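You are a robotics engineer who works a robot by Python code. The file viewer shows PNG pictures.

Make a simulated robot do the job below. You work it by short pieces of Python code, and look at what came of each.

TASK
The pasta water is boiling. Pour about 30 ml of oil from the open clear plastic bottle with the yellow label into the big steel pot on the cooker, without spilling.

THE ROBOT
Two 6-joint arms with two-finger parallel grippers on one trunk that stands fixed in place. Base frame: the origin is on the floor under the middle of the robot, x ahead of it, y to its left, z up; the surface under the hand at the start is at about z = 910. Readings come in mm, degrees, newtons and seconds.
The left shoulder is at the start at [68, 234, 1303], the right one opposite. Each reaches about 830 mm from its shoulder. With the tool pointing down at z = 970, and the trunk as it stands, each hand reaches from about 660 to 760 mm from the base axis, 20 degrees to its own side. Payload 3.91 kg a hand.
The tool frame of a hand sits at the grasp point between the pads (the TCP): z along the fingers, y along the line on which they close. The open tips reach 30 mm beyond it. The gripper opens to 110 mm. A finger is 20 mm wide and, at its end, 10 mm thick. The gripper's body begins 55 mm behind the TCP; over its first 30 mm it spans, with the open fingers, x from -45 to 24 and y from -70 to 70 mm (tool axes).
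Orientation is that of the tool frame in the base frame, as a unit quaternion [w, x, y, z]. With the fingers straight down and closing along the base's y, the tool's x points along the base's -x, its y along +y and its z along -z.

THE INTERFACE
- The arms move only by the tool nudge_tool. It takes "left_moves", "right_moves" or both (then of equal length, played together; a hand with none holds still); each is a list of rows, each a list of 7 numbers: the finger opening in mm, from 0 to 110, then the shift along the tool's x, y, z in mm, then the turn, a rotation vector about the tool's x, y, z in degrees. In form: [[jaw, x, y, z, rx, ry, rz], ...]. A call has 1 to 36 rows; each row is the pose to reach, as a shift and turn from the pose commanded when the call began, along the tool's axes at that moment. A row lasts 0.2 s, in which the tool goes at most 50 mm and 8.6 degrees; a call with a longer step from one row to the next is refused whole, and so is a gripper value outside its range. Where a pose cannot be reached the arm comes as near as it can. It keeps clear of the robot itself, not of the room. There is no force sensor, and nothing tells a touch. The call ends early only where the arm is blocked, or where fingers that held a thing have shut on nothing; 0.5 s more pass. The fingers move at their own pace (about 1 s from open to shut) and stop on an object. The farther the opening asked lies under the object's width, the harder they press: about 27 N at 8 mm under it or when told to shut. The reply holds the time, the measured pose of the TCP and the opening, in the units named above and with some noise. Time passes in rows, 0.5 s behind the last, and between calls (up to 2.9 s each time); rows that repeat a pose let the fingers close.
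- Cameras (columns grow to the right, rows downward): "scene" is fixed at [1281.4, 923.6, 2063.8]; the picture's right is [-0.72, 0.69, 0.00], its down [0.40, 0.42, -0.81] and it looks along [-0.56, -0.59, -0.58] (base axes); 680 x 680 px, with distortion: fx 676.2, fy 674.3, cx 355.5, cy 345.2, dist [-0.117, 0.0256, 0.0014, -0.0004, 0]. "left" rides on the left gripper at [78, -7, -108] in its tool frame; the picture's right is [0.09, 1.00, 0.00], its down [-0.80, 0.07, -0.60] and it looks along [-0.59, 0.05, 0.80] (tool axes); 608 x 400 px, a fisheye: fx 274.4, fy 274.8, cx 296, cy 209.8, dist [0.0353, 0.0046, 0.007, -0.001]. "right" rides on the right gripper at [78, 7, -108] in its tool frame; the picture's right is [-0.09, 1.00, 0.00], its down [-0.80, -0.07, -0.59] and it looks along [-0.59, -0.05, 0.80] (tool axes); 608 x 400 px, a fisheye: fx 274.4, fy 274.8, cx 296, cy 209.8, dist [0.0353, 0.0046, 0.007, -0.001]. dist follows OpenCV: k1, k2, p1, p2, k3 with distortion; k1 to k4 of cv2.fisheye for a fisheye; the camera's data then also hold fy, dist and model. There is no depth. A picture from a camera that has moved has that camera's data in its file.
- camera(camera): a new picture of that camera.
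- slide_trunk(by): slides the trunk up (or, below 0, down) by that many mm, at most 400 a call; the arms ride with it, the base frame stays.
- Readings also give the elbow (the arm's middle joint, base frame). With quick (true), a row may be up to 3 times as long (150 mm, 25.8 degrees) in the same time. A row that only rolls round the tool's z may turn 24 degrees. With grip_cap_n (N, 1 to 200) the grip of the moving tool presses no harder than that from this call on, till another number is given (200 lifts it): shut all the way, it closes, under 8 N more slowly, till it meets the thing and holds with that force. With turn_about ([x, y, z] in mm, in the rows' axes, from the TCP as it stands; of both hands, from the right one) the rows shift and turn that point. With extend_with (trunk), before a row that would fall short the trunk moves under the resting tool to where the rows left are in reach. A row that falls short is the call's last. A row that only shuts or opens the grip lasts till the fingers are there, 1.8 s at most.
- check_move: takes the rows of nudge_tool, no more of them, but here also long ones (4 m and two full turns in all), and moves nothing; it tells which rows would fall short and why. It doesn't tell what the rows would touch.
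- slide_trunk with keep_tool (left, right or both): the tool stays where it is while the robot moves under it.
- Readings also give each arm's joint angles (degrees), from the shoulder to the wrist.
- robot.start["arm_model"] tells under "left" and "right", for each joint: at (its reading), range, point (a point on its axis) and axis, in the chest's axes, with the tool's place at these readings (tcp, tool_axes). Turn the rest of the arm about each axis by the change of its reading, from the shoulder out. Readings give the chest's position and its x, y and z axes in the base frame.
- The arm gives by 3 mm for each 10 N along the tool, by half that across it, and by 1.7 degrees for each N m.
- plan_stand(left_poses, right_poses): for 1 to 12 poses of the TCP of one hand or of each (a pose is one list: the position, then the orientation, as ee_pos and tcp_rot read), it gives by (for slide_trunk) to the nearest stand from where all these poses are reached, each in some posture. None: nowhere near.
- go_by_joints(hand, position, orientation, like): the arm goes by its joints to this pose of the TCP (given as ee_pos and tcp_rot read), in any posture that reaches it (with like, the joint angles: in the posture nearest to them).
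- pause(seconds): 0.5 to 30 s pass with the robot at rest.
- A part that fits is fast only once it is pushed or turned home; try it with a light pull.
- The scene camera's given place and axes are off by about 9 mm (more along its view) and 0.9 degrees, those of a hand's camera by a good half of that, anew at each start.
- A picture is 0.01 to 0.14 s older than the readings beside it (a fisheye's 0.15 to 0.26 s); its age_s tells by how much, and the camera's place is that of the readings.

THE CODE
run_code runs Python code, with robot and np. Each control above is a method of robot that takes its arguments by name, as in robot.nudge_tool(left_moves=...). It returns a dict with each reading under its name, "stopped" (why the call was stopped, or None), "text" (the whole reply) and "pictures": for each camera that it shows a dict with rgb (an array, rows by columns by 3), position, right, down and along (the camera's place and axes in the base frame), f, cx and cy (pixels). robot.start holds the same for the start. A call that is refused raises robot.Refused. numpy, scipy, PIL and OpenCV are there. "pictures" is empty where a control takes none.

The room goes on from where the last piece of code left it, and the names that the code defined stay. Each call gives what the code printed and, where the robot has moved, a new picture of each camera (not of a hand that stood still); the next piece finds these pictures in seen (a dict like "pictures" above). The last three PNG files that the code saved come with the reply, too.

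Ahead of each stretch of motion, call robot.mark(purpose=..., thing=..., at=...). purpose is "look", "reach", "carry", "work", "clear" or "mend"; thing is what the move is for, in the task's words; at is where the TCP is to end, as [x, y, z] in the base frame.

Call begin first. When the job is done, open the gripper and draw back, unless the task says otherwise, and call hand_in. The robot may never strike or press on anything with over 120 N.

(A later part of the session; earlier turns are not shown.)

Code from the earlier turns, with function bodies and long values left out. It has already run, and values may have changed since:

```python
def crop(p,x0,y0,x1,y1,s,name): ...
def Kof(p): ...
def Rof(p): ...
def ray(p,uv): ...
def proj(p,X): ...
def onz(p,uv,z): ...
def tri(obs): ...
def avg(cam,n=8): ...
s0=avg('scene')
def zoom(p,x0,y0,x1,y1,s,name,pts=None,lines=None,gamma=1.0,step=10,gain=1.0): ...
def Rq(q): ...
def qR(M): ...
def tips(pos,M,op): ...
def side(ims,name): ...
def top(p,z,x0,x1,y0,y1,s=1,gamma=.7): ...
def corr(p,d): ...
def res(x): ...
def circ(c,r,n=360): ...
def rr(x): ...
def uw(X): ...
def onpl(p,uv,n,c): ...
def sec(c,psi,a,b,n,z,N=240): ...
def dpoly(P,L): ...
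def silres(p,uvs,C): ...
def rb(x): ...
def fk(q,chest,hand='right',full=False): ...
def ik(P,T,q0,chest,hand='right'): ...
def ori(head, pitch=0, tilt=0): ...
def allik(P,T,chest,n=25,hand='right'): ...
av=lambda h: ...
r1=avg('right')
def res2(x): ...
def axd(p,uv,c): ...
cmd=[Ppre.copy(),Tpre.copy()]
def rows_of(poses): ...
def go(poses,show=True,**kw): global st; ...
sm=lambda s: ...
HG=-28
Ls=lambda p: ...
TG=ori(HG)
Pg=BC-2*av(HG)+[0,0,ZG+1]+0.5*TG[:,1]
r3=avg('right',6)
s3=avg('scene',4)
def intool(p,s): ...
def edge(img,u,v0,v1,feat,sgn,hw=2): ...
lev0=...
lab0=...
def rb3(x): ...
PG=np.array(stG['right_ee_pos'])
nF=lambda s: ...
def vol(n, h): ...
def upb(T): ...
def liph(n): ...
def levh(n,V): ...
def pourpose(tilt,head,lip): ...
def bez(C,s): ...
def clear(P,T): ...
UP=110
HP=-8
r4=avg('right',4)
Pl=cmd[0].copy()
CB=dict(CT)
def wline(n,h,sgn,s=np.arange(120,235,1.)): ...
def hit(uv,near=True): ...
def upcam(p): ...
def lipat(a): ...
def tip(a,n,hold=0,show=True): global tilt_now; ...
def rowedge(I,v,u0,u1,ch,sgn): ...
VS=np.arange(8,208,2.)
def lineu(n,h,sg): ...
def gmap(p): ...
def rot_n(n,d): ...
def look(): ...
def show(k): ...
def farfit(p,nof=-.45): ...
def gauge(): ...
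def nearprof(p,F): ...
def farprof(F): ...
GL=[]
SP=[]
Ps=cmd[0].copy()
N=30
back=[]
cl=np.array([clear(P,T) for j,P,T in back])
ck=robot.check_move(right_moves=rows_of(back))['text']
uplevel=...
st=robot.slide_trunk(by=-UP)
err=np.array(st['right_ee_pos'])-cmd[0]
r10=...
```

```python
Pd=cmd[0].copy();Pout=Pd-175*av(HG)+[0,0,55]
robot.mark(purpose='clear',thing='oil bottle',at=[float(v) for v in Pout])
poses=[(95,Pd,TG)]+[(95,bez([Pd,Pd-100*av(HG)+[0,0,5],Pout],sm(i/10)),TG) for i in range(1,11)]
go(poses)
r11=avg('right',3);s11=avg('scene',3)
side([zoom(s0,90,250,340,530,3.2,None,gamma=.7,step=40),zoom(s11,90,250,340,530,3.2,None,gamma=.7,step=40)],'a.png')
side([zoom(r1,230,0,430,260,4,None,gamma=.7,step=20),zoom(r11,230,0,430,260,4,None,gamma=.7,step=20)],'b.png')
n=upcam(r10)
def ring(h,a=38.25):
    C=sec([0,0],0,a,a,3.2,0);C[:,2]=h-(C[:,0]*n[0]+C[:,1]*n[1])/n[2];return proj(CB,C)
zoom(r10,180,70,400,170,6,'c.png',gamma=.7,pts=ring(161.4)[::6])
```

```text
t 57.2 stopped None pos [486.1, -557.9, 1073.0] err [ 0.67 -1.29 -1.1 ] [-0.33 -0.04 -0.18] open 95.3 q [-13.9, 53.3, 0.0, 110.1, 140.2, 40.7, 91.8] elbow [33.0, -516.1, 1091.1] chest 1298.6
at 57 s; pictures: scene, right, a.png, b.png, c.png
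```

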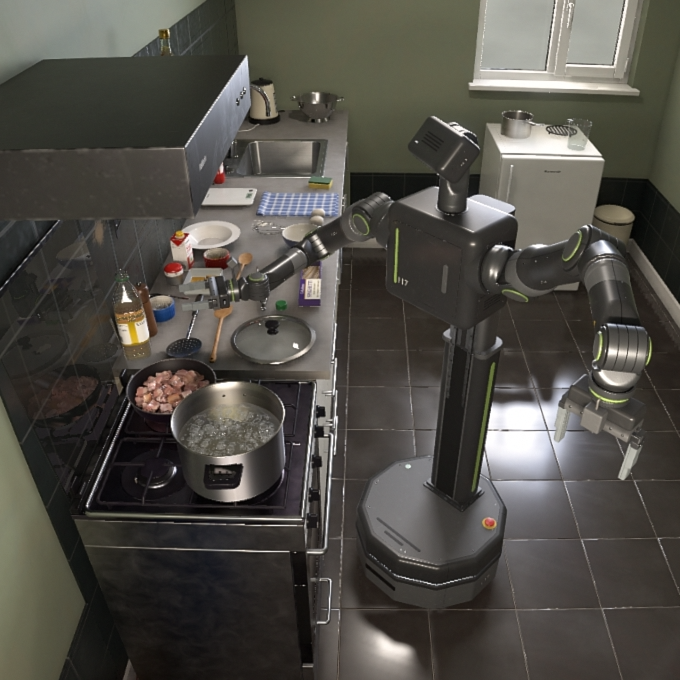

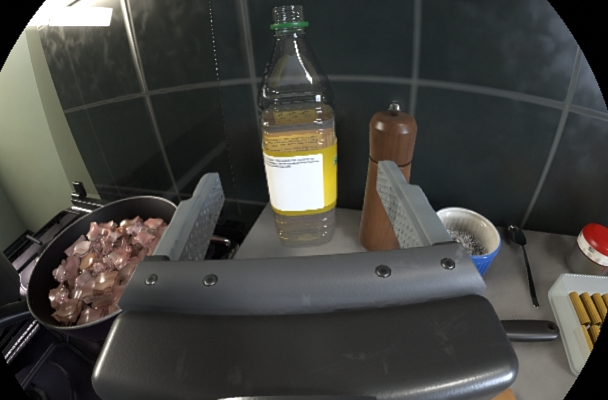

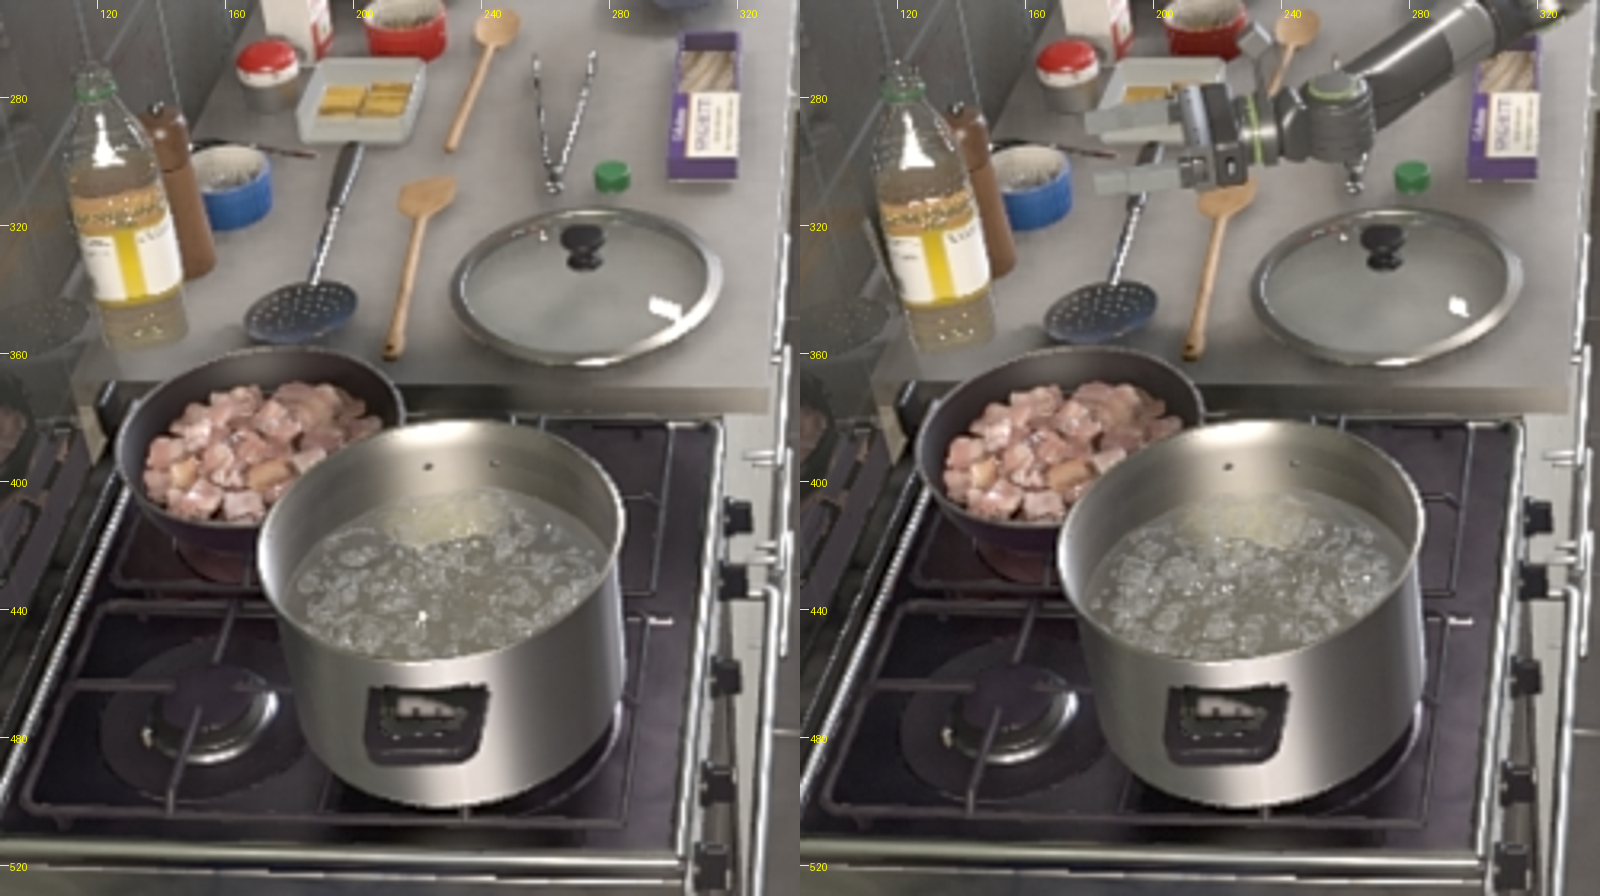

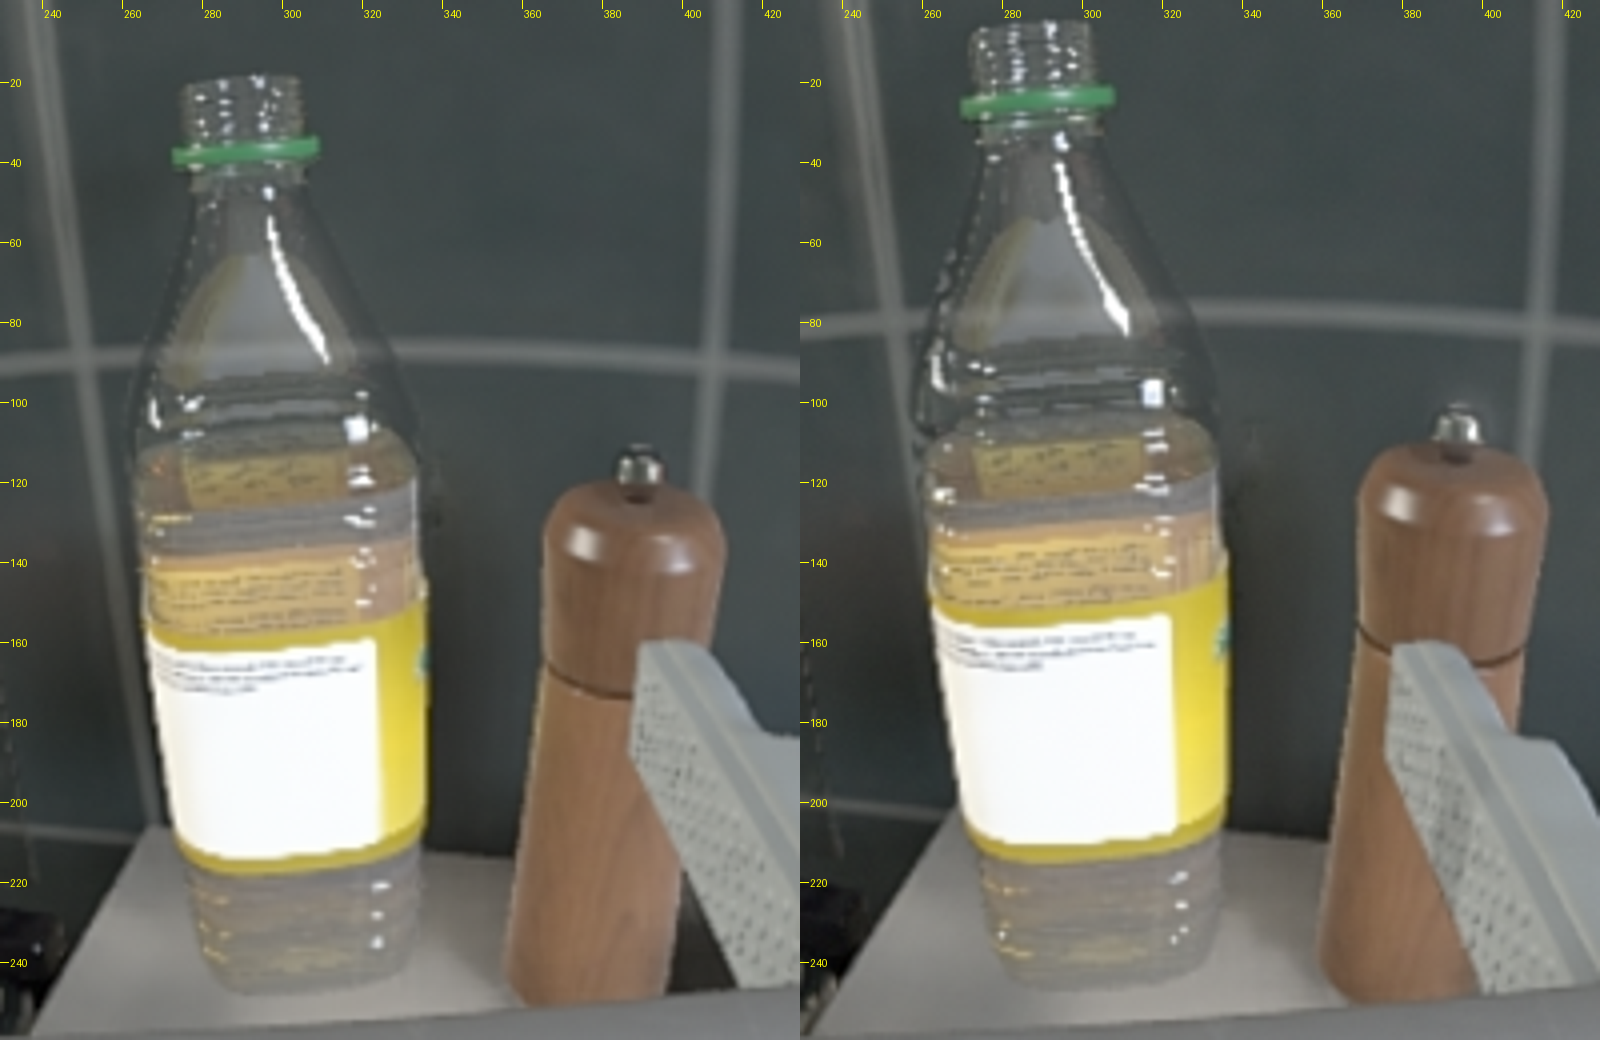

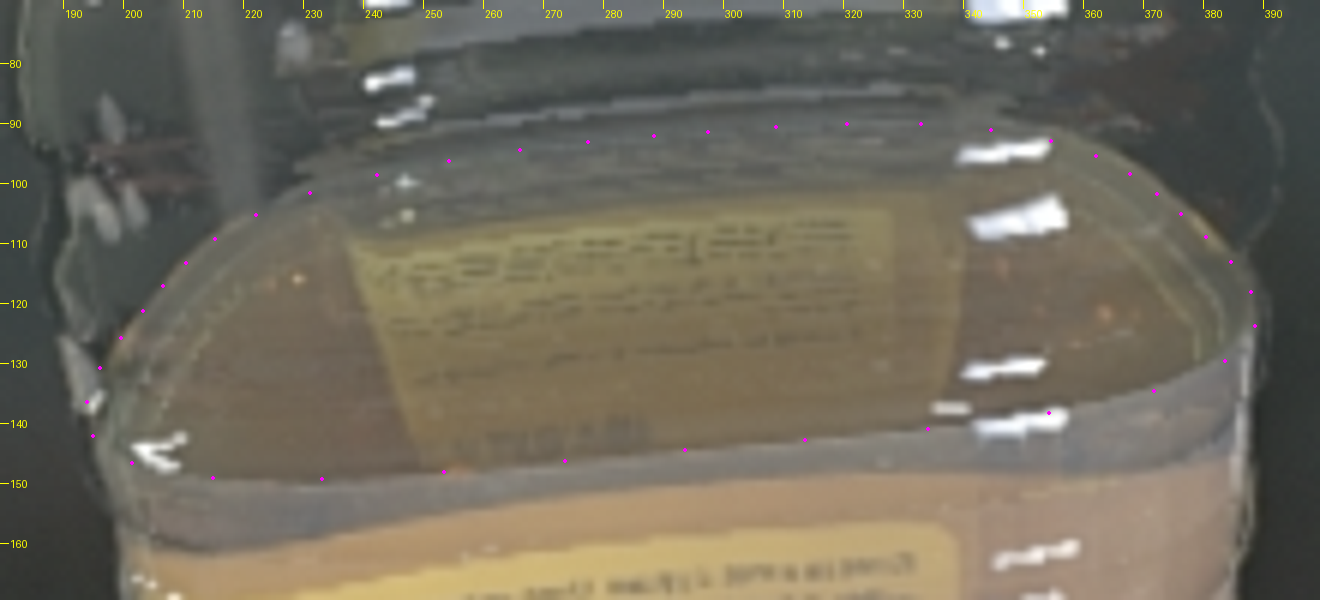

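Request:
hand_in()

```text
Handed in.
```

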